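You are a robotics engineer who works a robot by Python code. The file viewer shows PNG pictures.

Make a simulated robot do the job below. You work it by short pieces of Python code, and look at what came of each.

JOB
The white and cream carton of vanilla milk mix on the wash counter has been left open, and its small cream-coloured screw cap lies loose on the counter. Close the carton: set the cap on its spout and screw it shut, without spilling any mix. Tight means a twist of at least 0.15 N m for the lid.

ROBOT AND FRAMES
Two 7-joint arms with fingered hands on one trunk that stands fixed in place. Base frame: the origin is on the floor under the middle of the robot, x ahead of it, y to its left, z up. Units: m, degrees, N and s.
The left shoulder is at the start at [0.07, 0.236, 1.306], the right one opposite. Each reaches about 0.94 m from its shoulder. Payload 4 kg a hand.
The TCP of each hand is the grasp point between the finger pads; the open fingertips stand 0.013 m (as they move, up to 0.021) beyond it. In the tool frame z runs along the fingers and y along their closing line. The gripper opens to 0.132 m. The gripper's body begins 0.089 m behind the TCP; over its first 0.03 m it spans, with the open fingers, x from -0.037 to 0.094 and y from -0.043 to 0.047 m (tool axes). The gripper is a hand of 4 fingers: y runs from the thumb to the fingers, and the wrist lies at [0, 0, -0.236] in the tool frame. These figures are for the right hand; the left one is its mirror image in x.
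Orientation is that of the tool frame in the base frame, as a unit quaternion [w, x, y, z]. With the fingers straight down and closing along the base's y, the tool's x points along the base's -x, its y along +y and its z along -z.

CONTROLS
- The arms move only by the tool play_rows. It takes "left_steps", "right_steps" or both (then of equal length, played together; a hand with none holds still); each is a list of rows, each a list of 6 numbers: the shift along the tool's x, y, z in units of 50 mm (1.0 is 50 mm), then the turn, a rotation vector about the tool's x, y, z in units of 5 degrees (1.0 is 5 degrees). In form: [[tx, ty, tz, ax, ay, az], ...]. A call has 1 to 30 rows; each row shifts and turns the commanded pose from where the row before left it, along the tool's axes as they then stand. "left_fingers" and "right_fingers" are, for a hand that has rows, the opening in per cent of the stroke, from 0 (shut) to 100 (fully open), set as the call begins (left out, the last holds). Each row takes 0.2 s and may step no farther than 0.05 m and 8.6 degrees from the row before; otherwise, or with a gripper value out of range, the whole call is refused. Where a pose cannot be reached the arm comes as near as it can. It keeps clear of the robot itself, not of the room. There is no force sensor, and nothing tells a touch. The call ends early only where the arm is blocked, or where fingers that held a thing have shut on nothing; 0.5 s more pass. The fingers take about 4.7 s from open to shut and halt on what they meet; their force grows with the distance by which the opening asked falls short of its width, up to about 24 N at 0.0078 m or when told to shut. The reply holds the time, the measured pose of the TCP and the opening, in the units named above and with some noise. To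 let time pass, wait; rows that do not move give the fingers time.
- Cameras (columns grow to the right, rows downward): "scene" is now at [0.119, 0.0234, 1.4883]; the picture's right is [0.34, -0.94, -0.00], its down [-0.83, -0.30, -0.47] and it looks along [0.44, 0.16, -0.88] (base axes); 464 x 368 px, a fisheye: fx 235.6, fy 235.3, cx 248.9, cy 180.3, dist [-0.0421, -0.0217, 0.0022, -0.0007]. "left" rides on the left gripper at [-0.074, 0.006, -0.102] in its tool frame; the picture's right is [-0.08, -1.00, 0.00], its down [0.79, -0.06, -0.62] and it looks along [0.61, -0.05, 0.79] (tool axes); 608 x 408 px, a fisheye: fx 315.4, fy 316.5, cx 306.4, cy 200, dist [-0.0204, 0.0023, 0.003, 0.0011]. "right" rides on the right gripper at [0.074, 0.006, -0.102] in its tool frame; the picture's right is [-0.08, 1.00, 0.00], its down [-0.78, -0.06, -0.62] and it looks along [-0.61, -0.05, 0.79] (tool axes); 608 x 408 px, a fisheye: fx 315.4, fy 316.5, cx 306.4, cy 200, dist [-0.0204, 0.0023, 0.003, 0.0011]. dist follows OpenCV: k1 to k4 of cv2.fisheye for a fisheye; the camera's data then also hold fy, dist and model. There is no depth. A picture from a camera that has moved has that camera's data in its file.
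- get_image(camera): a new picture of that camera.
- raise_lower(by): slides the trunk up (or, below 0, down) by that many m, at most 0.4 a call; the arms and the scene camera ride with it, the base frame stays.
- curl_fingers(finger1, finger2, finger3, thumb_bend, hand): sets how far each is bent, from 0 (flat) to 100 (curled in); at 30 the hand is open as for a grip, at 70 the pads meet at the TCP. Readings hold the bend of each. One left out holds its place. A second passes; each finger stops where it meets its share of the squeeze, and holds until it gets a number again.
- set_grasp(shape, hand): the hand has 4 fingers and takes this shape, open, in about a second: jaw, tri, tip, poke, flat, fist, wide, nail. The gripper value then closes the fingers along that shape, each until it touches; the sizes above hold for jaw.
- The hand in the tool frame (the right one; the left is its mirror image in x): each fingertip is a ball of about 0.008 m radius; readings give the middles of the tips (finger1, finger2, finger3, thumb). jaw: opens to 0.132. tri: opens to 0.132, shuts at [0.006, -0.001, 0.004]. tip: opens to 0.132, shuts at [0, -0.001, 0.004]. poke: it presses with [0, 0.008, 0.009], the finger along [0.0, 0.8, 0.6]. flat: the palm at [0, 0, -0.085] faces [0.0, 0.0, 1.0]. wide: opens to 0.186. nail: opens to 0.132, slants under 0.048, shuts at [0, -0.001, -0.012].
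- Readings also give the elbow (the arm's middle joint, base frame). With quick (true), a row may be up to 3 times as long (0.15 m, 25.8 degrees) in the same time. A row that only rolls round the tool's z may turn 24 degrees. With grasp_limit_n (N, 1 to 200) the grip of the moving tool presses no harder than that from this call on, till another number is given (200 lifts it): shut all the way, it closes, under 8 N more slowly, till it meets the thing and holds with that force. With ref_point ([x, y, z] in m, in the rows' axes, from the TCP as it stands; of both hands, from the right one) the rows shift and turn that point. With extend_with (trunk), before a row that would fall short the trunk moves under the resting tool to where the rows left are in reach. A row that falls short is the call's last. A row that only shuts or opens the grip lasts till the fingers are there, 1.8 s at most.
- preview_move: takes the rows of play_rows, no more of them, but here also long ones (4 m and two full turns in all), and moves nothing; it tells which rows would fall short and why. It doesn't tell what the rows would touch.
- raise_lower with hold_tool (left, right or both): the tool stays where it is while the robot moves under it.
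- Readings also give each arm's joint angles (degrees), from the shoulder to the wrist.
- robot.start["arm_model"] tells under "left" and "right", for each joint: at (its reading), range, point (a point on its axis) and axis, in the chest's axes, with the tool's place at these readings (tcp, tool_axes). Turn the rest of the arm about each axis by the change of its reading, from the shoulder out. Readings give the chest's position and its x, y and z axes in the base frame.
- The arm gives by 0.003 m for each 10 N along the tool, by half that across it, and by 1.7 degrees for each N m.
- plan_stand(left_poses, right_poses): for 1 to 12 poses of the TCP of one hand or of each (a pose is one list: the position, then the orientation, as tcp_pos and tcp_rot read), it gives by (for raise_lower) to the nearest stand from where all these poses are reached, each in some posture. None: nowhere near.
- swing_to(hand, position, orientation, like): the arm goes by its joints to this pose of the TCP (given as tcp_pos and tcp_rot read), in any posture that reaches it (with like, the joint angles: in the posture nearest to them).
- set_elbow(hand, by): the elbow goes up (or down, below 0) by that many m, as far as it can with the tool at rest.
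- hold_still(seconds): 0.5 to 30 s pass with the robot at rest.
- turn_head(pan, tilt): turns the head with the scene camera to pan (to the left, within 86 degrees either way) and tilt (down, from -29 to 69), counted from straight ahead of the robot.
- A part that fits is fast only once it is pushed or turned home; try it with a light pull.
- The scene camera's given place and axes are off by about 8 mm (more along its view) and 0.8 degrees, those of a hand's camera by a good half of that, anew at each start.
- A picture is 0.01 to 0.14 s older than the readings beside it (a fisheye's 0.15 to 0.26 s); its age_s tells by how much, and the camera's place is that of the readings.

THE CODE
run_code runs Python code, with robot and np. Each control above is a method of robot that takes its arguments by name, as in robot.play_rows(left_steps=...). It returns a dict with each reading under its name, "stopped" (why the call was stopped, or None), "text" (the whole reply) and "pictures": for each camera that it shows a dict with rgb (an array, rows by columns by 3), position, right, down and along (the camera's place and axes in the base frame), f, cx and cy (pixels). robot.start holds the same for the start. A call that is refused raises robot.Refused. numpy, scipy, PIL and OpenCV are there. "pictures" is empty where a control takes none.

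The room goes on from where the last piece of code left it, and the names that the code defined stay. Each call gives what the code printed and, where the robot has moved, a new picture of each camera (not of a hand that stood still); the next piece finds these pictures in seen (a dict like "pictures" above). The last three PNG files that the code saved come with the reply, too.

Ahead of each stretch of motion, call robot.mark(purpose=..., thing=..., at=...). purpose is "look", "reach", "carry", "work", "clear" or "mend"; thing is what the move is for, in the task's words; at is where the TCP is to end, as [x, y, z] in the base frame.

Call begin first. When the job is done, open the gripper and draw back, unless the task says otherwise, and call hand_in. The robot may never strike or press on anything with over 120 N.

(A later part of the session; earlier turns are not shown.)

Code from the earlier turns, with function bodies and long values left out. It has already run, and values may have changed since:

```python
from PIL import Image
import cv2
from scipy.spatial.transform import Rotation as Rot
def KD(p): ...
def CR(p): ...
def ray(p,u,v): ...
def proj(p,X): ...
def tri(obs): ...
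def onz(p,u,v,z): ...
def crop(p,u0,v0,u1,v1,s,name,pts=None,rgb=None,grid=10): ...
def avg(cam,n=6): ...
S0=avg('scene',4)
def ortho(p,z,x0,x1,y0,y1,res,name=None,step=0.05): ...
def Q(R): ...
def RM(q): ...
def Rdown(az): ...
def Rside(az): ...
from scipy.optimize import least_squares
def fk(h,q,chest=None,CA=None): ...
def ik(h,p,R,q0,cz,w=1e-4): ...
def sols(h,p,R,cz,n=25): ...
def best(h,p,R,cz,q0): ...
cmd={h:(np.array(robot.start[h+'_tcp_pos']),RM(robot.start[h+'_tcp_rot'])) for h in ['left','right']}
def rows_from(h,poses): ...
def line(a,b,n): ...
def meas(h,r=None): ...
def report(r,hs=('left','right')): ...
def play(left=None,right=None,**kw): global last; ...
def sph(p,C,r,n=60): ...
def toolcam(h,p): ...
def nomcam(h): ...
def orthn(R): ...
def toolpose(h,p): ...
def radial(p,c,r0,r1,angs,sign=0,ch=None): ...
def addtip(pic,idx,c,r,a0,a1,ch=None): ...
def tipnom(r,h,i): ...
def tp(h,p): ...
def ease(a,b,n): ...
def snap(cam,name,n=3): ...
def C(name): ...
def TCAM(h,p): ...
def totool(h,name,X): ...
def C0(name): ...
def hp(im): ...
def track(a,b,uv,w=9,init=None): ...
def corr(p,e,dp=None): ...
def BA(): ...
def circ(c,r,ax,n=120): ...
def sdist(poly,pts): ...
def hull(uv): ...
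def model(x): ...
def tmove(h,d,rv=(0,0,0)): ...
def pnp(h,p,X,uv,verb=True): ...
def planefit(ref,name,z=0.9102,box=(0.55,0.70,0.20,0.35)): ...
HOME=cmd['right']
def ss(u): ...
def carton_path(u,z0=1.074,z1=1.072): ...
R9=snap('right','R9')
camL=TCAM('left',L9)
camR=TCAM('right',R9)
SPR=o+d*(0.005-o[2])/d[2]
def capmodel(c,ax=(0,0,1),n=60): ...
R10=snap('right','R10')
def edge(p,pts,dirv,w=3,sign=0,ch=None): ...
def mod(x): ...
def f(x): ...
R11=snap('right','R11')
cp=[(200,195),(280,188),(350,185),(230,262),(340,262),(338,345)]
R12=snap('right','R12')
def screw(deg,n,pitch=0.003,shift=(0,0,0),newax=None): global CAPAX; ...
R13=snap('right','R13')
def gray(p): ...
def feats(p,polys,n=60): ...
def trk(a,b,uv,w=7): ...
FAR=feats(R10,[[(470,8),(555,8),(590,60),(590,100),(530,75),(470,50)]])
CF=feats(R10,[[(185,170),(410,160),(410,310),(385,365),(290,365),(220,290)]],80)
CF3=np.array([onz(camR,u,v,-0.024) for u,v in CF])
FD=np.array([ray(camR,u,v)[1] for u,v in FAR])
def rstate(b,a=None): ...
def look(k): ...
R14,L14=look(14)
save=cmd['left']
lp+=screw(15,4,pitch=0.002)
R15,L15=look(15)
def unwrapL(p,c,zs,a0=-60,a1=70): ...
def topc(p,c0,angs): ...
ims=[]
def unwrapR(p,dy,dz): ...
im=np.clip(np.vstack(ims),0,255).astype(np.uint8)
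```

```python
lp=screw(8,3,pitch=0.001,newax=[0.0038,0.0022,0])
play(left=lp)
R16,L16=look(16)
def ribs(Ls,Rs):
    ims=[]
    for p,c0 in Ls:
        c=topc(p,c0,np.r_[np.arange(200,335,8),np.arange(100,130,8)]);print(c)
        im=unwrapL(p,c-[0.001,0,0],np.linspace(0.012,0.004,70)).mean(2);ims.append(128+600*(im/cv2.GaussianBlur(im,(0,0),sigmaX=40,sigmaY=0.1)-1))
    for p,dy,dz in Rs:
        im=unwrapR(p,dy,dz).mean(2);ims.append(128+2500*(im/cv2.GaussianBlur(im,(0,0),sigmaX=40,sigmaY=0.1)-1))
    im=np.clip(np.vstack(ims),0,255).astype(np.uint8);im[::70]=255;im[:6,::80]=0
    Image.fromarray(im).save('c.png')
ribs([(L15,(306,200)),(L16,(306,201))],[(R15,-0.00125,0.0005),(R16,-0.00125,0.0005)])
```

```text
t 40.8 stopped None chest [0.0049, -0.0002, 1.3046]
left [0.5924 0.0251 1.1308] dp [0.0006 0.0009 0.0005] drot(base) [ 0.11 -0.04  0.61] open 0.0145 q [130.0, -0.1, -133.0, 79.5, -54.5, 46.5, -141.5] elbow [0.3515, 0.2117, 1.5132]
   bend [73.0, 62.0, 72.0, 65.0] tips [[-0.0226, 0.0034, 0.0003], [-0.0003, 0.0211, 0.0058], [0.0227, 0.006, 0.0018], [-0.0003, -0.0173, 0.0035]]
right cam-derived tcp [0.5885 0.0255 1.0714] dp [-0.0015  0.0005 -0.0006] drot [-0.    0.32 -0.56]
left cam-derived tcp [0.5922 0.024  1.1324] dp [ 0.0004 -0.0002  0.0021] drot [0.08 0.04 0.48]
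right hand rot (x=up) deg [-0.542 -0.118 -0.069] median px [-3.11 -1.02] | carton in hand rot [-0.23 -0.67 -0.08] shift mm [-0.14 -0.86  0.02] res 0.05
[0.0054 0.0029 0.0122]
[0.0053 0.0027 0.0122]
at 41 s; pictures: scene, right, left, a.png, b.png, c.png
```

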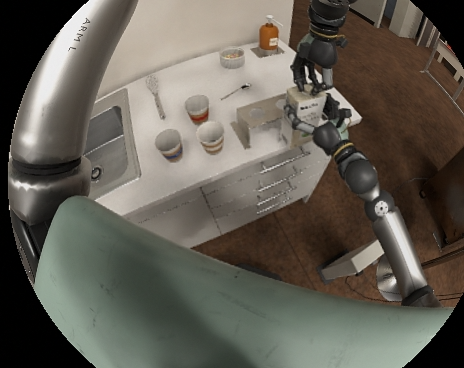

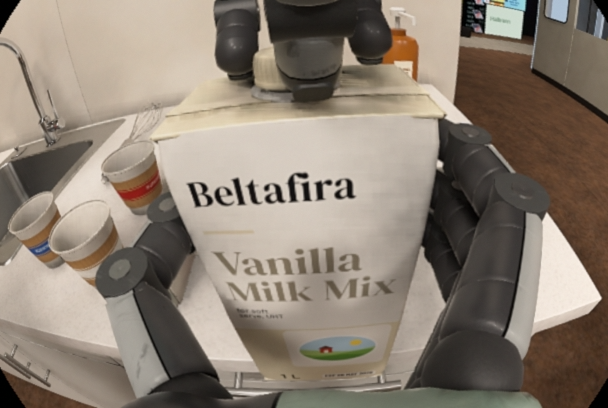

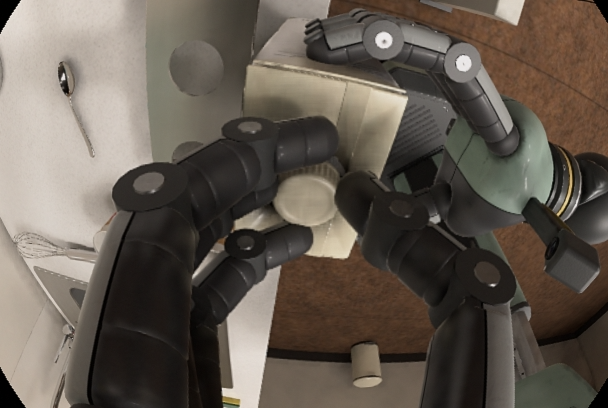

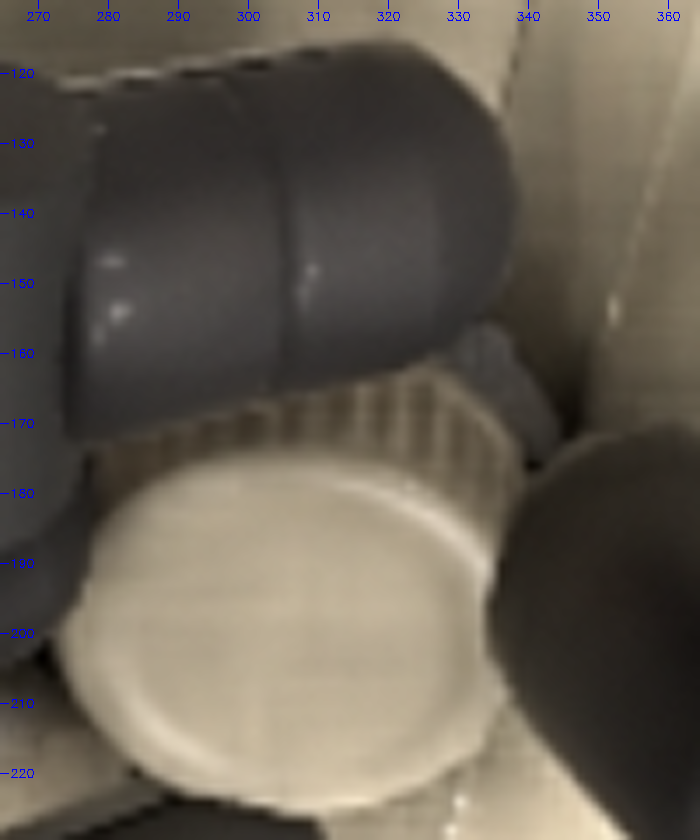

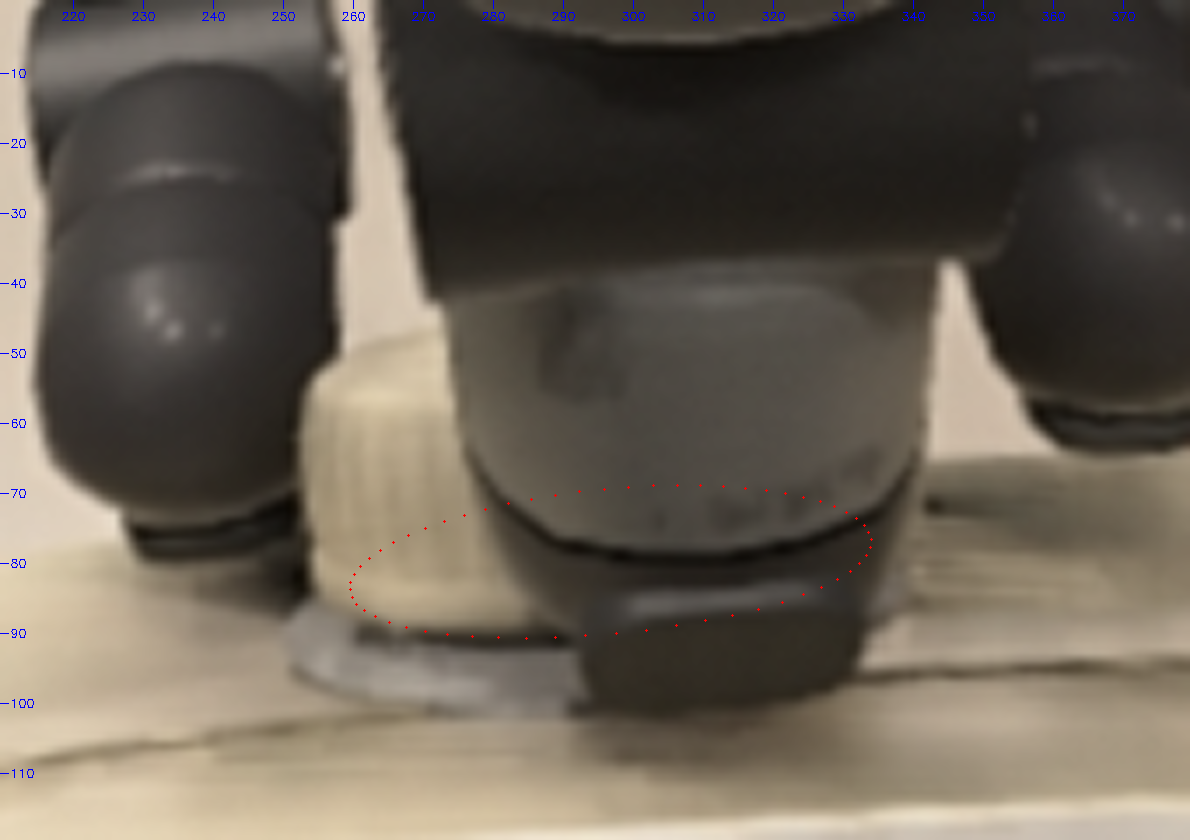

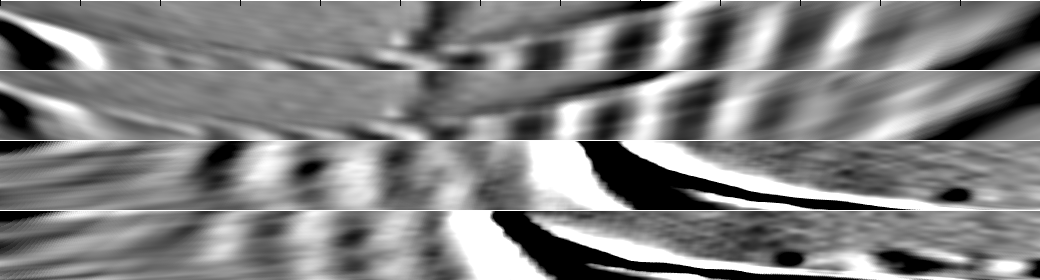

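```python
up=(cmd['left'][0]+[0,0,0.045],cmd['left'][1])
robot.mark(purpose='clear',thing='screw cap',at=up[0].round(4).tolist())
play(left=[cmd['left']]+ease(cmd['left'],up,4),left_fingers=36)
R17,L17=look(17)
im=[unwrapR(p,dy,dz).mean(2) for p,dy,dz in [(R16,-0.00095,0.0006),(R17,-0.0005,0.0)]]
Image.fromarray(np.clip(np.vstack([128+2500*(i/cv2.GaussianBlur(i,(0,0),sigmaX=40,sigmaY=0.1)-1) for i in im]),0,255).astype(np.uint8)).save('c.png')
```

```text
t 43.4 stopped None chest [0.0046, 0.0, 1.3046]
left [0.5924 0.0258 1.1752] dp [ 0.0006  0.0016 -0.0001] drot(base) [-0.08 -0.21  0.14] open 0.0471 q [134.2, -1.0, -133.8, 77.2, -56.1, 52.1, -144.2] elbow [0.3347, 0.2039, 1.5327]
   bend [56.0, 56.0, 55.0, 56.0] tips [[-0.0229, 0.0305, 0.0053], [-0.0001, 0.0327, 0.0046], [0.0234, 0.032, 0.0061], [-0.0005, -0.0334, 0.0038]]
right cam-derived tcp [0.5885 0.0264 1.0715] dp [-0.0015  0.0014 -0.0005] drot [ 0.    0.22 -0.13]
left cam-derived tcp [0.5925 0.0267 1.1755] dp [0.0007 0.0025 0.0002] drot [ 0.04 -0.02 -0.03]
right hand rot (x=up) deg [0.002 0.012 0.002] median px [0.01 0.06] | carton in hand rot [ 0.07 -0.06 -0.02] shift mm [-0.09 -0.8  -0.09] res 0.05
at 43 s; pictures: scene, right, left, a.png, b.png, c.png
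```

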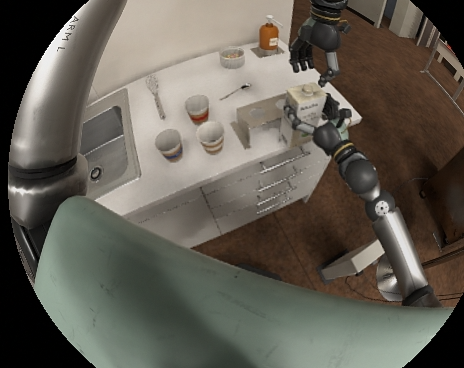

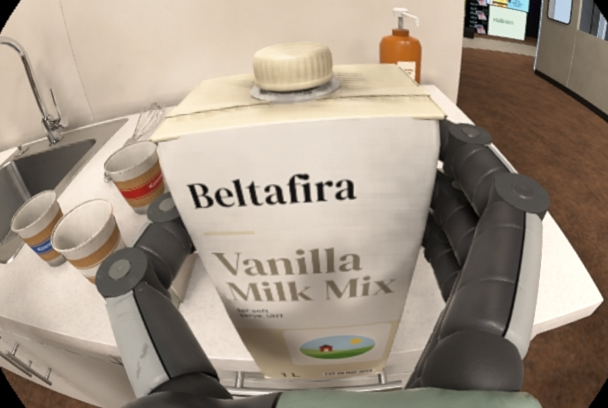

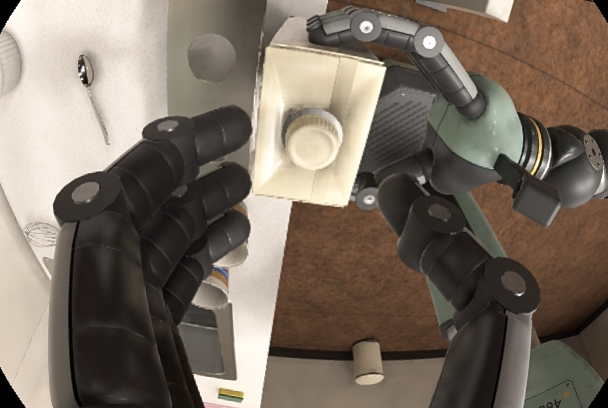

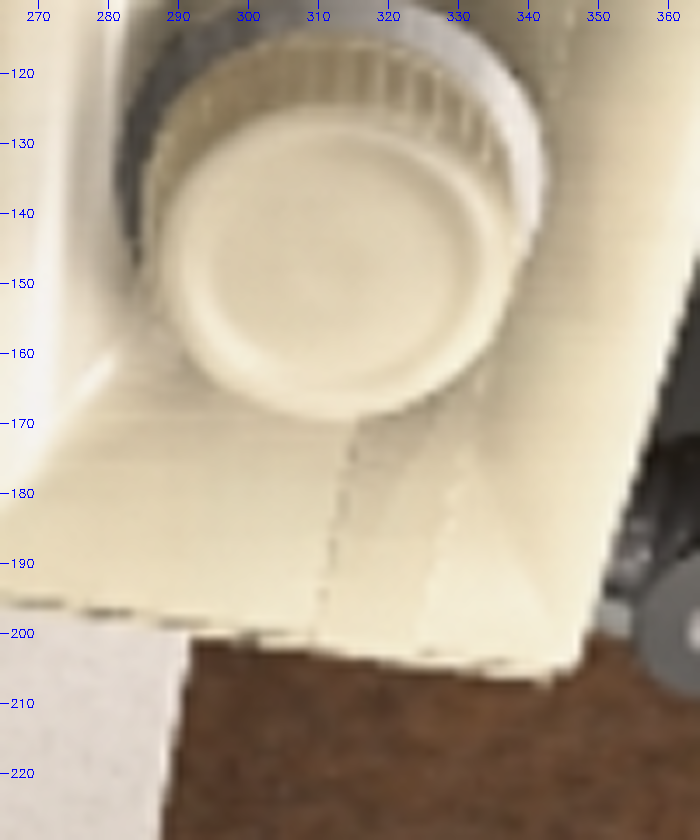

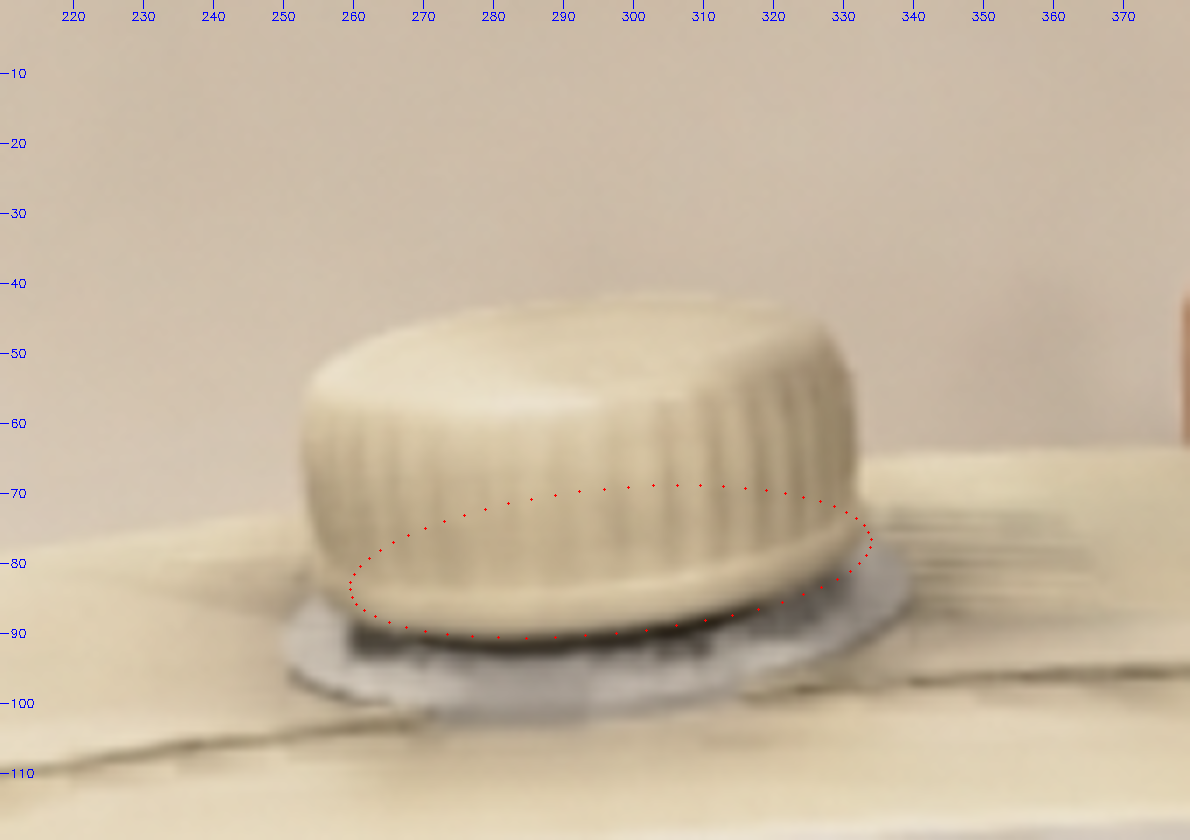

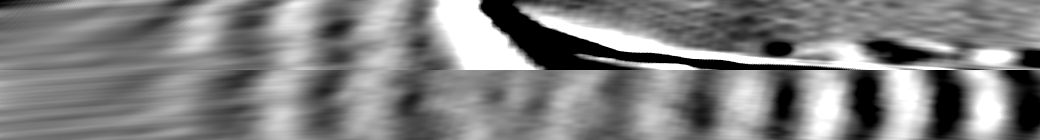

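```python
off=0.006*np.array([0.7071,0.7071,0])+0.004*np.array([-0.7071,0.7071,0])
n=16;us=np.arange(1,n+1)/n;us=0.2*us+0.8*ss(us)
rp=[]
for u in us:
    p,R=carton_path(1-u,z0=1.071);rp.append((p+off*ss((u-0.8)/0.2),R))
fin=(HOME[0]+off-[0,0,0.0006],HOME[1])
rp+=ease(rp[-1],fin,4)
lp=ease(cmd['left'],(np.array([0.47,0.18,1.27]),cmd['left'][1]),14);lp+=[lp[-1]]*(len(rp)-len(lp))
print(robot.preview_move(left_steps=rows_from('left',lp),right_steps=rows_from('right',rp))['text'])
robot.mark(purpose='carry',thing='closed carton, back to its place on the counter',at=fin[0].round(4).tolist())
play(left=lp,right=rp,left_fingers=100)
R18=snap('right','R18');tp('right',R18)
print((track(R17,R18,cp,14)-cp).round(2).tolist())
```

```text
every row is in reach
left fingertips at the last pose, as now bent (base frame): [[0.507, 0.189, 1.266], [0.491, 0.205, 1.266], [0.473, 0.22, 1.265], [0.448, 0.156, 1.267]]
right fingertips at the last pose, as now bent (base frame): [[0.819, -0.158, 1.082], [0.819, -0.159, 1.059], [0.819, -0.159, 1.036], [0.754, -0.082, 1.059]]
t 47.7 stopped None chest [0.0049, 0.0005, 1.3043]
left [0.4701 0.179  1.2715] dp [ 0.0001 -0.001   0.0015] drot(base) [-0.08 -0.21  0.14] open 0.1311 q [156.6, 25.8, -132.3, 107.2, -68.5, 52.7, -151.8] elbow [0.2162, 0.3645, 1.5951]
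   bend [30.0, 29.0, 30.0, 29.0] tips [[-0.023, 0.0741, 0.0058], [-0.0003, 0.0744, 0.006], [0.0234, 0.0738, 0.0054], [-0.0002, -0.076, 0.0038]]
right [ 0.7848 -0.1255  1.0586] dp [-0.0001 -0.0001 -0.0008] drot(base) [ 0.02  0.18 -0.05] open 0.0794 q [35.5, 32.8, -37.0, 79.3, -13.9, 8.3, 134.3] elbow [0.2659, -0.4074, 1.0735]
   bend [46.0, 46.0, 46.0, 46.0] tips [[0.023, 0.0474, 0.0047], [-0.0001, 0.047, 0.0053], [-0.0231, 0.0481, 0.0049], [0.0, -0.0528, 0.0034]]
right cam-derived tcp [ 0.7849 -0.1251  1.0584] dp [ 0.0001  0.0003 -0.001 ] drot [ 0.04  0.32 -0.32]
[[0.07, 0.36], [0.1, 0.48], [0.06, 0.44], [0.1, 0.09], [0.01, 0.2], [-0.06, -0.57]]
at 48 s; pictures: scene, right, left
```

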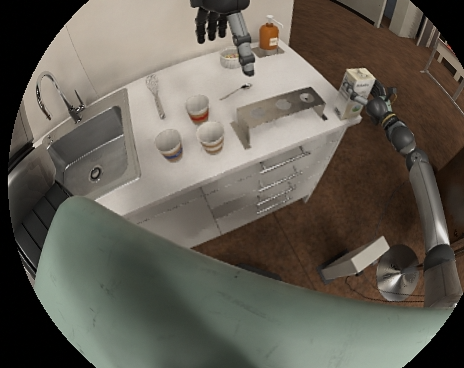

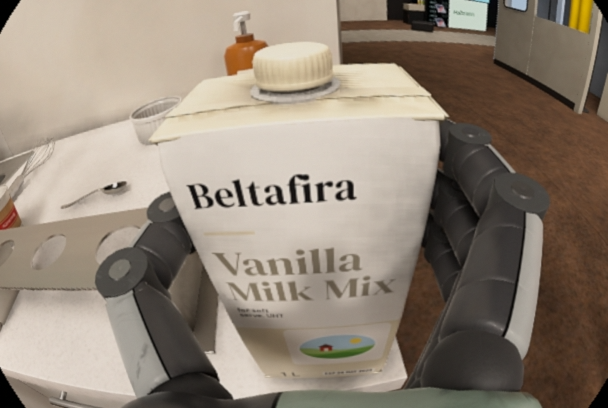

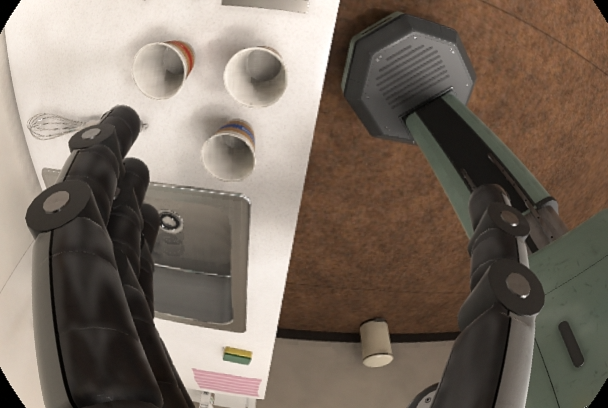

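```python
back=tmove('right',[0.03,0,-0.16])
robot.mark(purpose='clear',thing='carton of vanilla milk mix',at=back[0].round(4).tolist())
play(right=[cmd['right']]+ease(cmd['right'],back,8),right_fingers=100)
R19=snap('right','R19');S4=snap('scene','S4')
crop(R19,230,20,400,150,7,'a.png')
Image.fromarray(cv2.resize(np.vstack([S0['rgb'][10:190,120:400],S4['rgb'][10:190,120:400]]),None,fx=3.5,fy=3.5,interpolation=cv2.INTER_CUBIC)).save('b.png')
```

```text
t 52.3 stopped None chest [0.0034, -0.0008, 1.3052]
right [ 0.6611 -0.2262  1.0897] dp [0.0001 0.0005 0.0003] drot(base) [ 0.13  0.13 -0.3 ] open 0.1319 q [12.5, 55.2, -23.5, 105.2, -9.1, 10.0, 144.8] elbow [0.1422, -0.5127, 1.1088]
   bend [30.0, 30.0, 30.0, 30.0] tips [[0.023, 0.0742, 0.0052], [-0.0002, 0.0746, 0.005], [-0.0225, 0.0738, 0.0052], [0.0006, -0.0756, 0.004]]
at 52 s; pictures: scene, right, a.png, b.png
```

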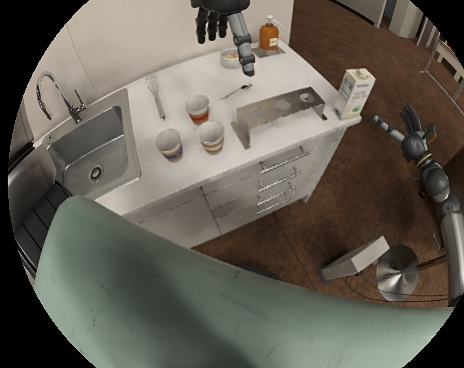

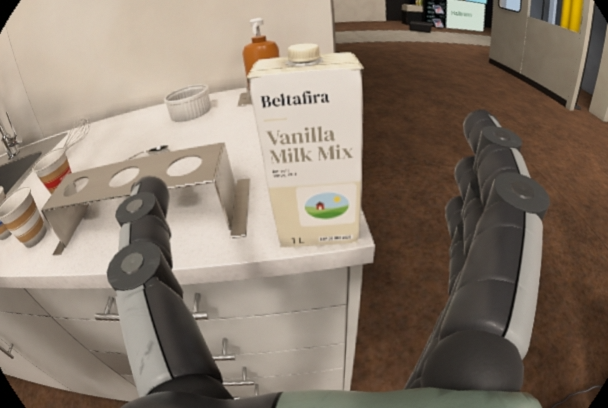

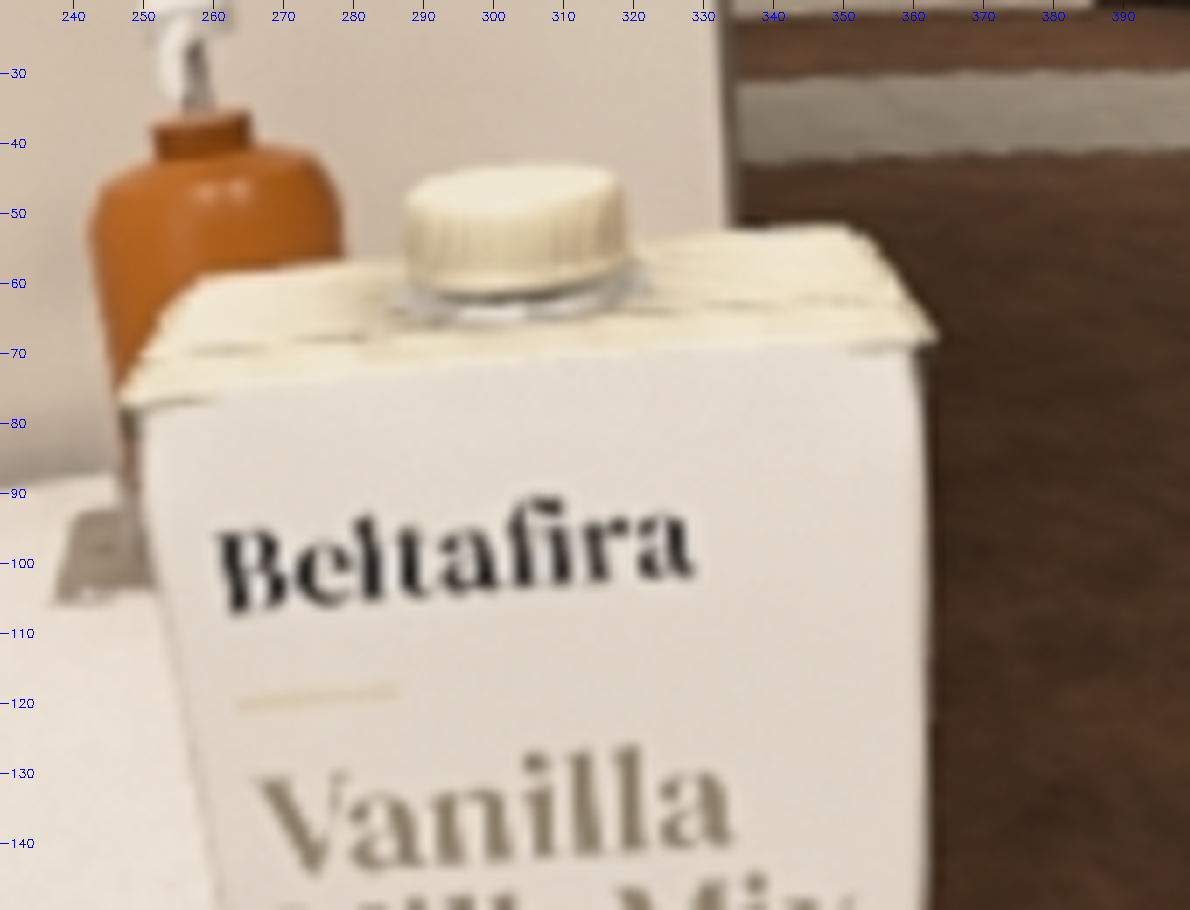

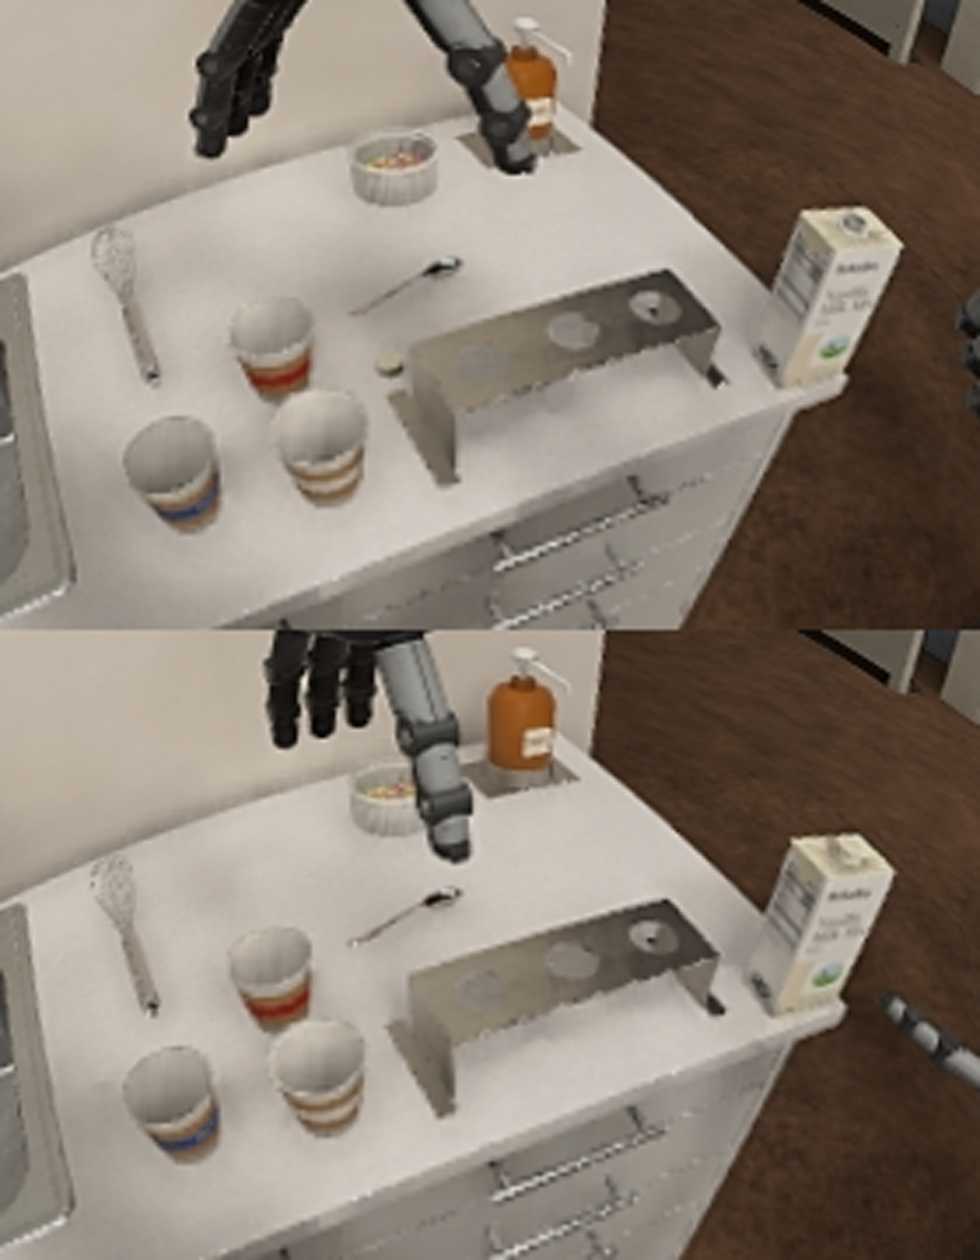

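Request:
hand_in()

```text
Handed in.
```

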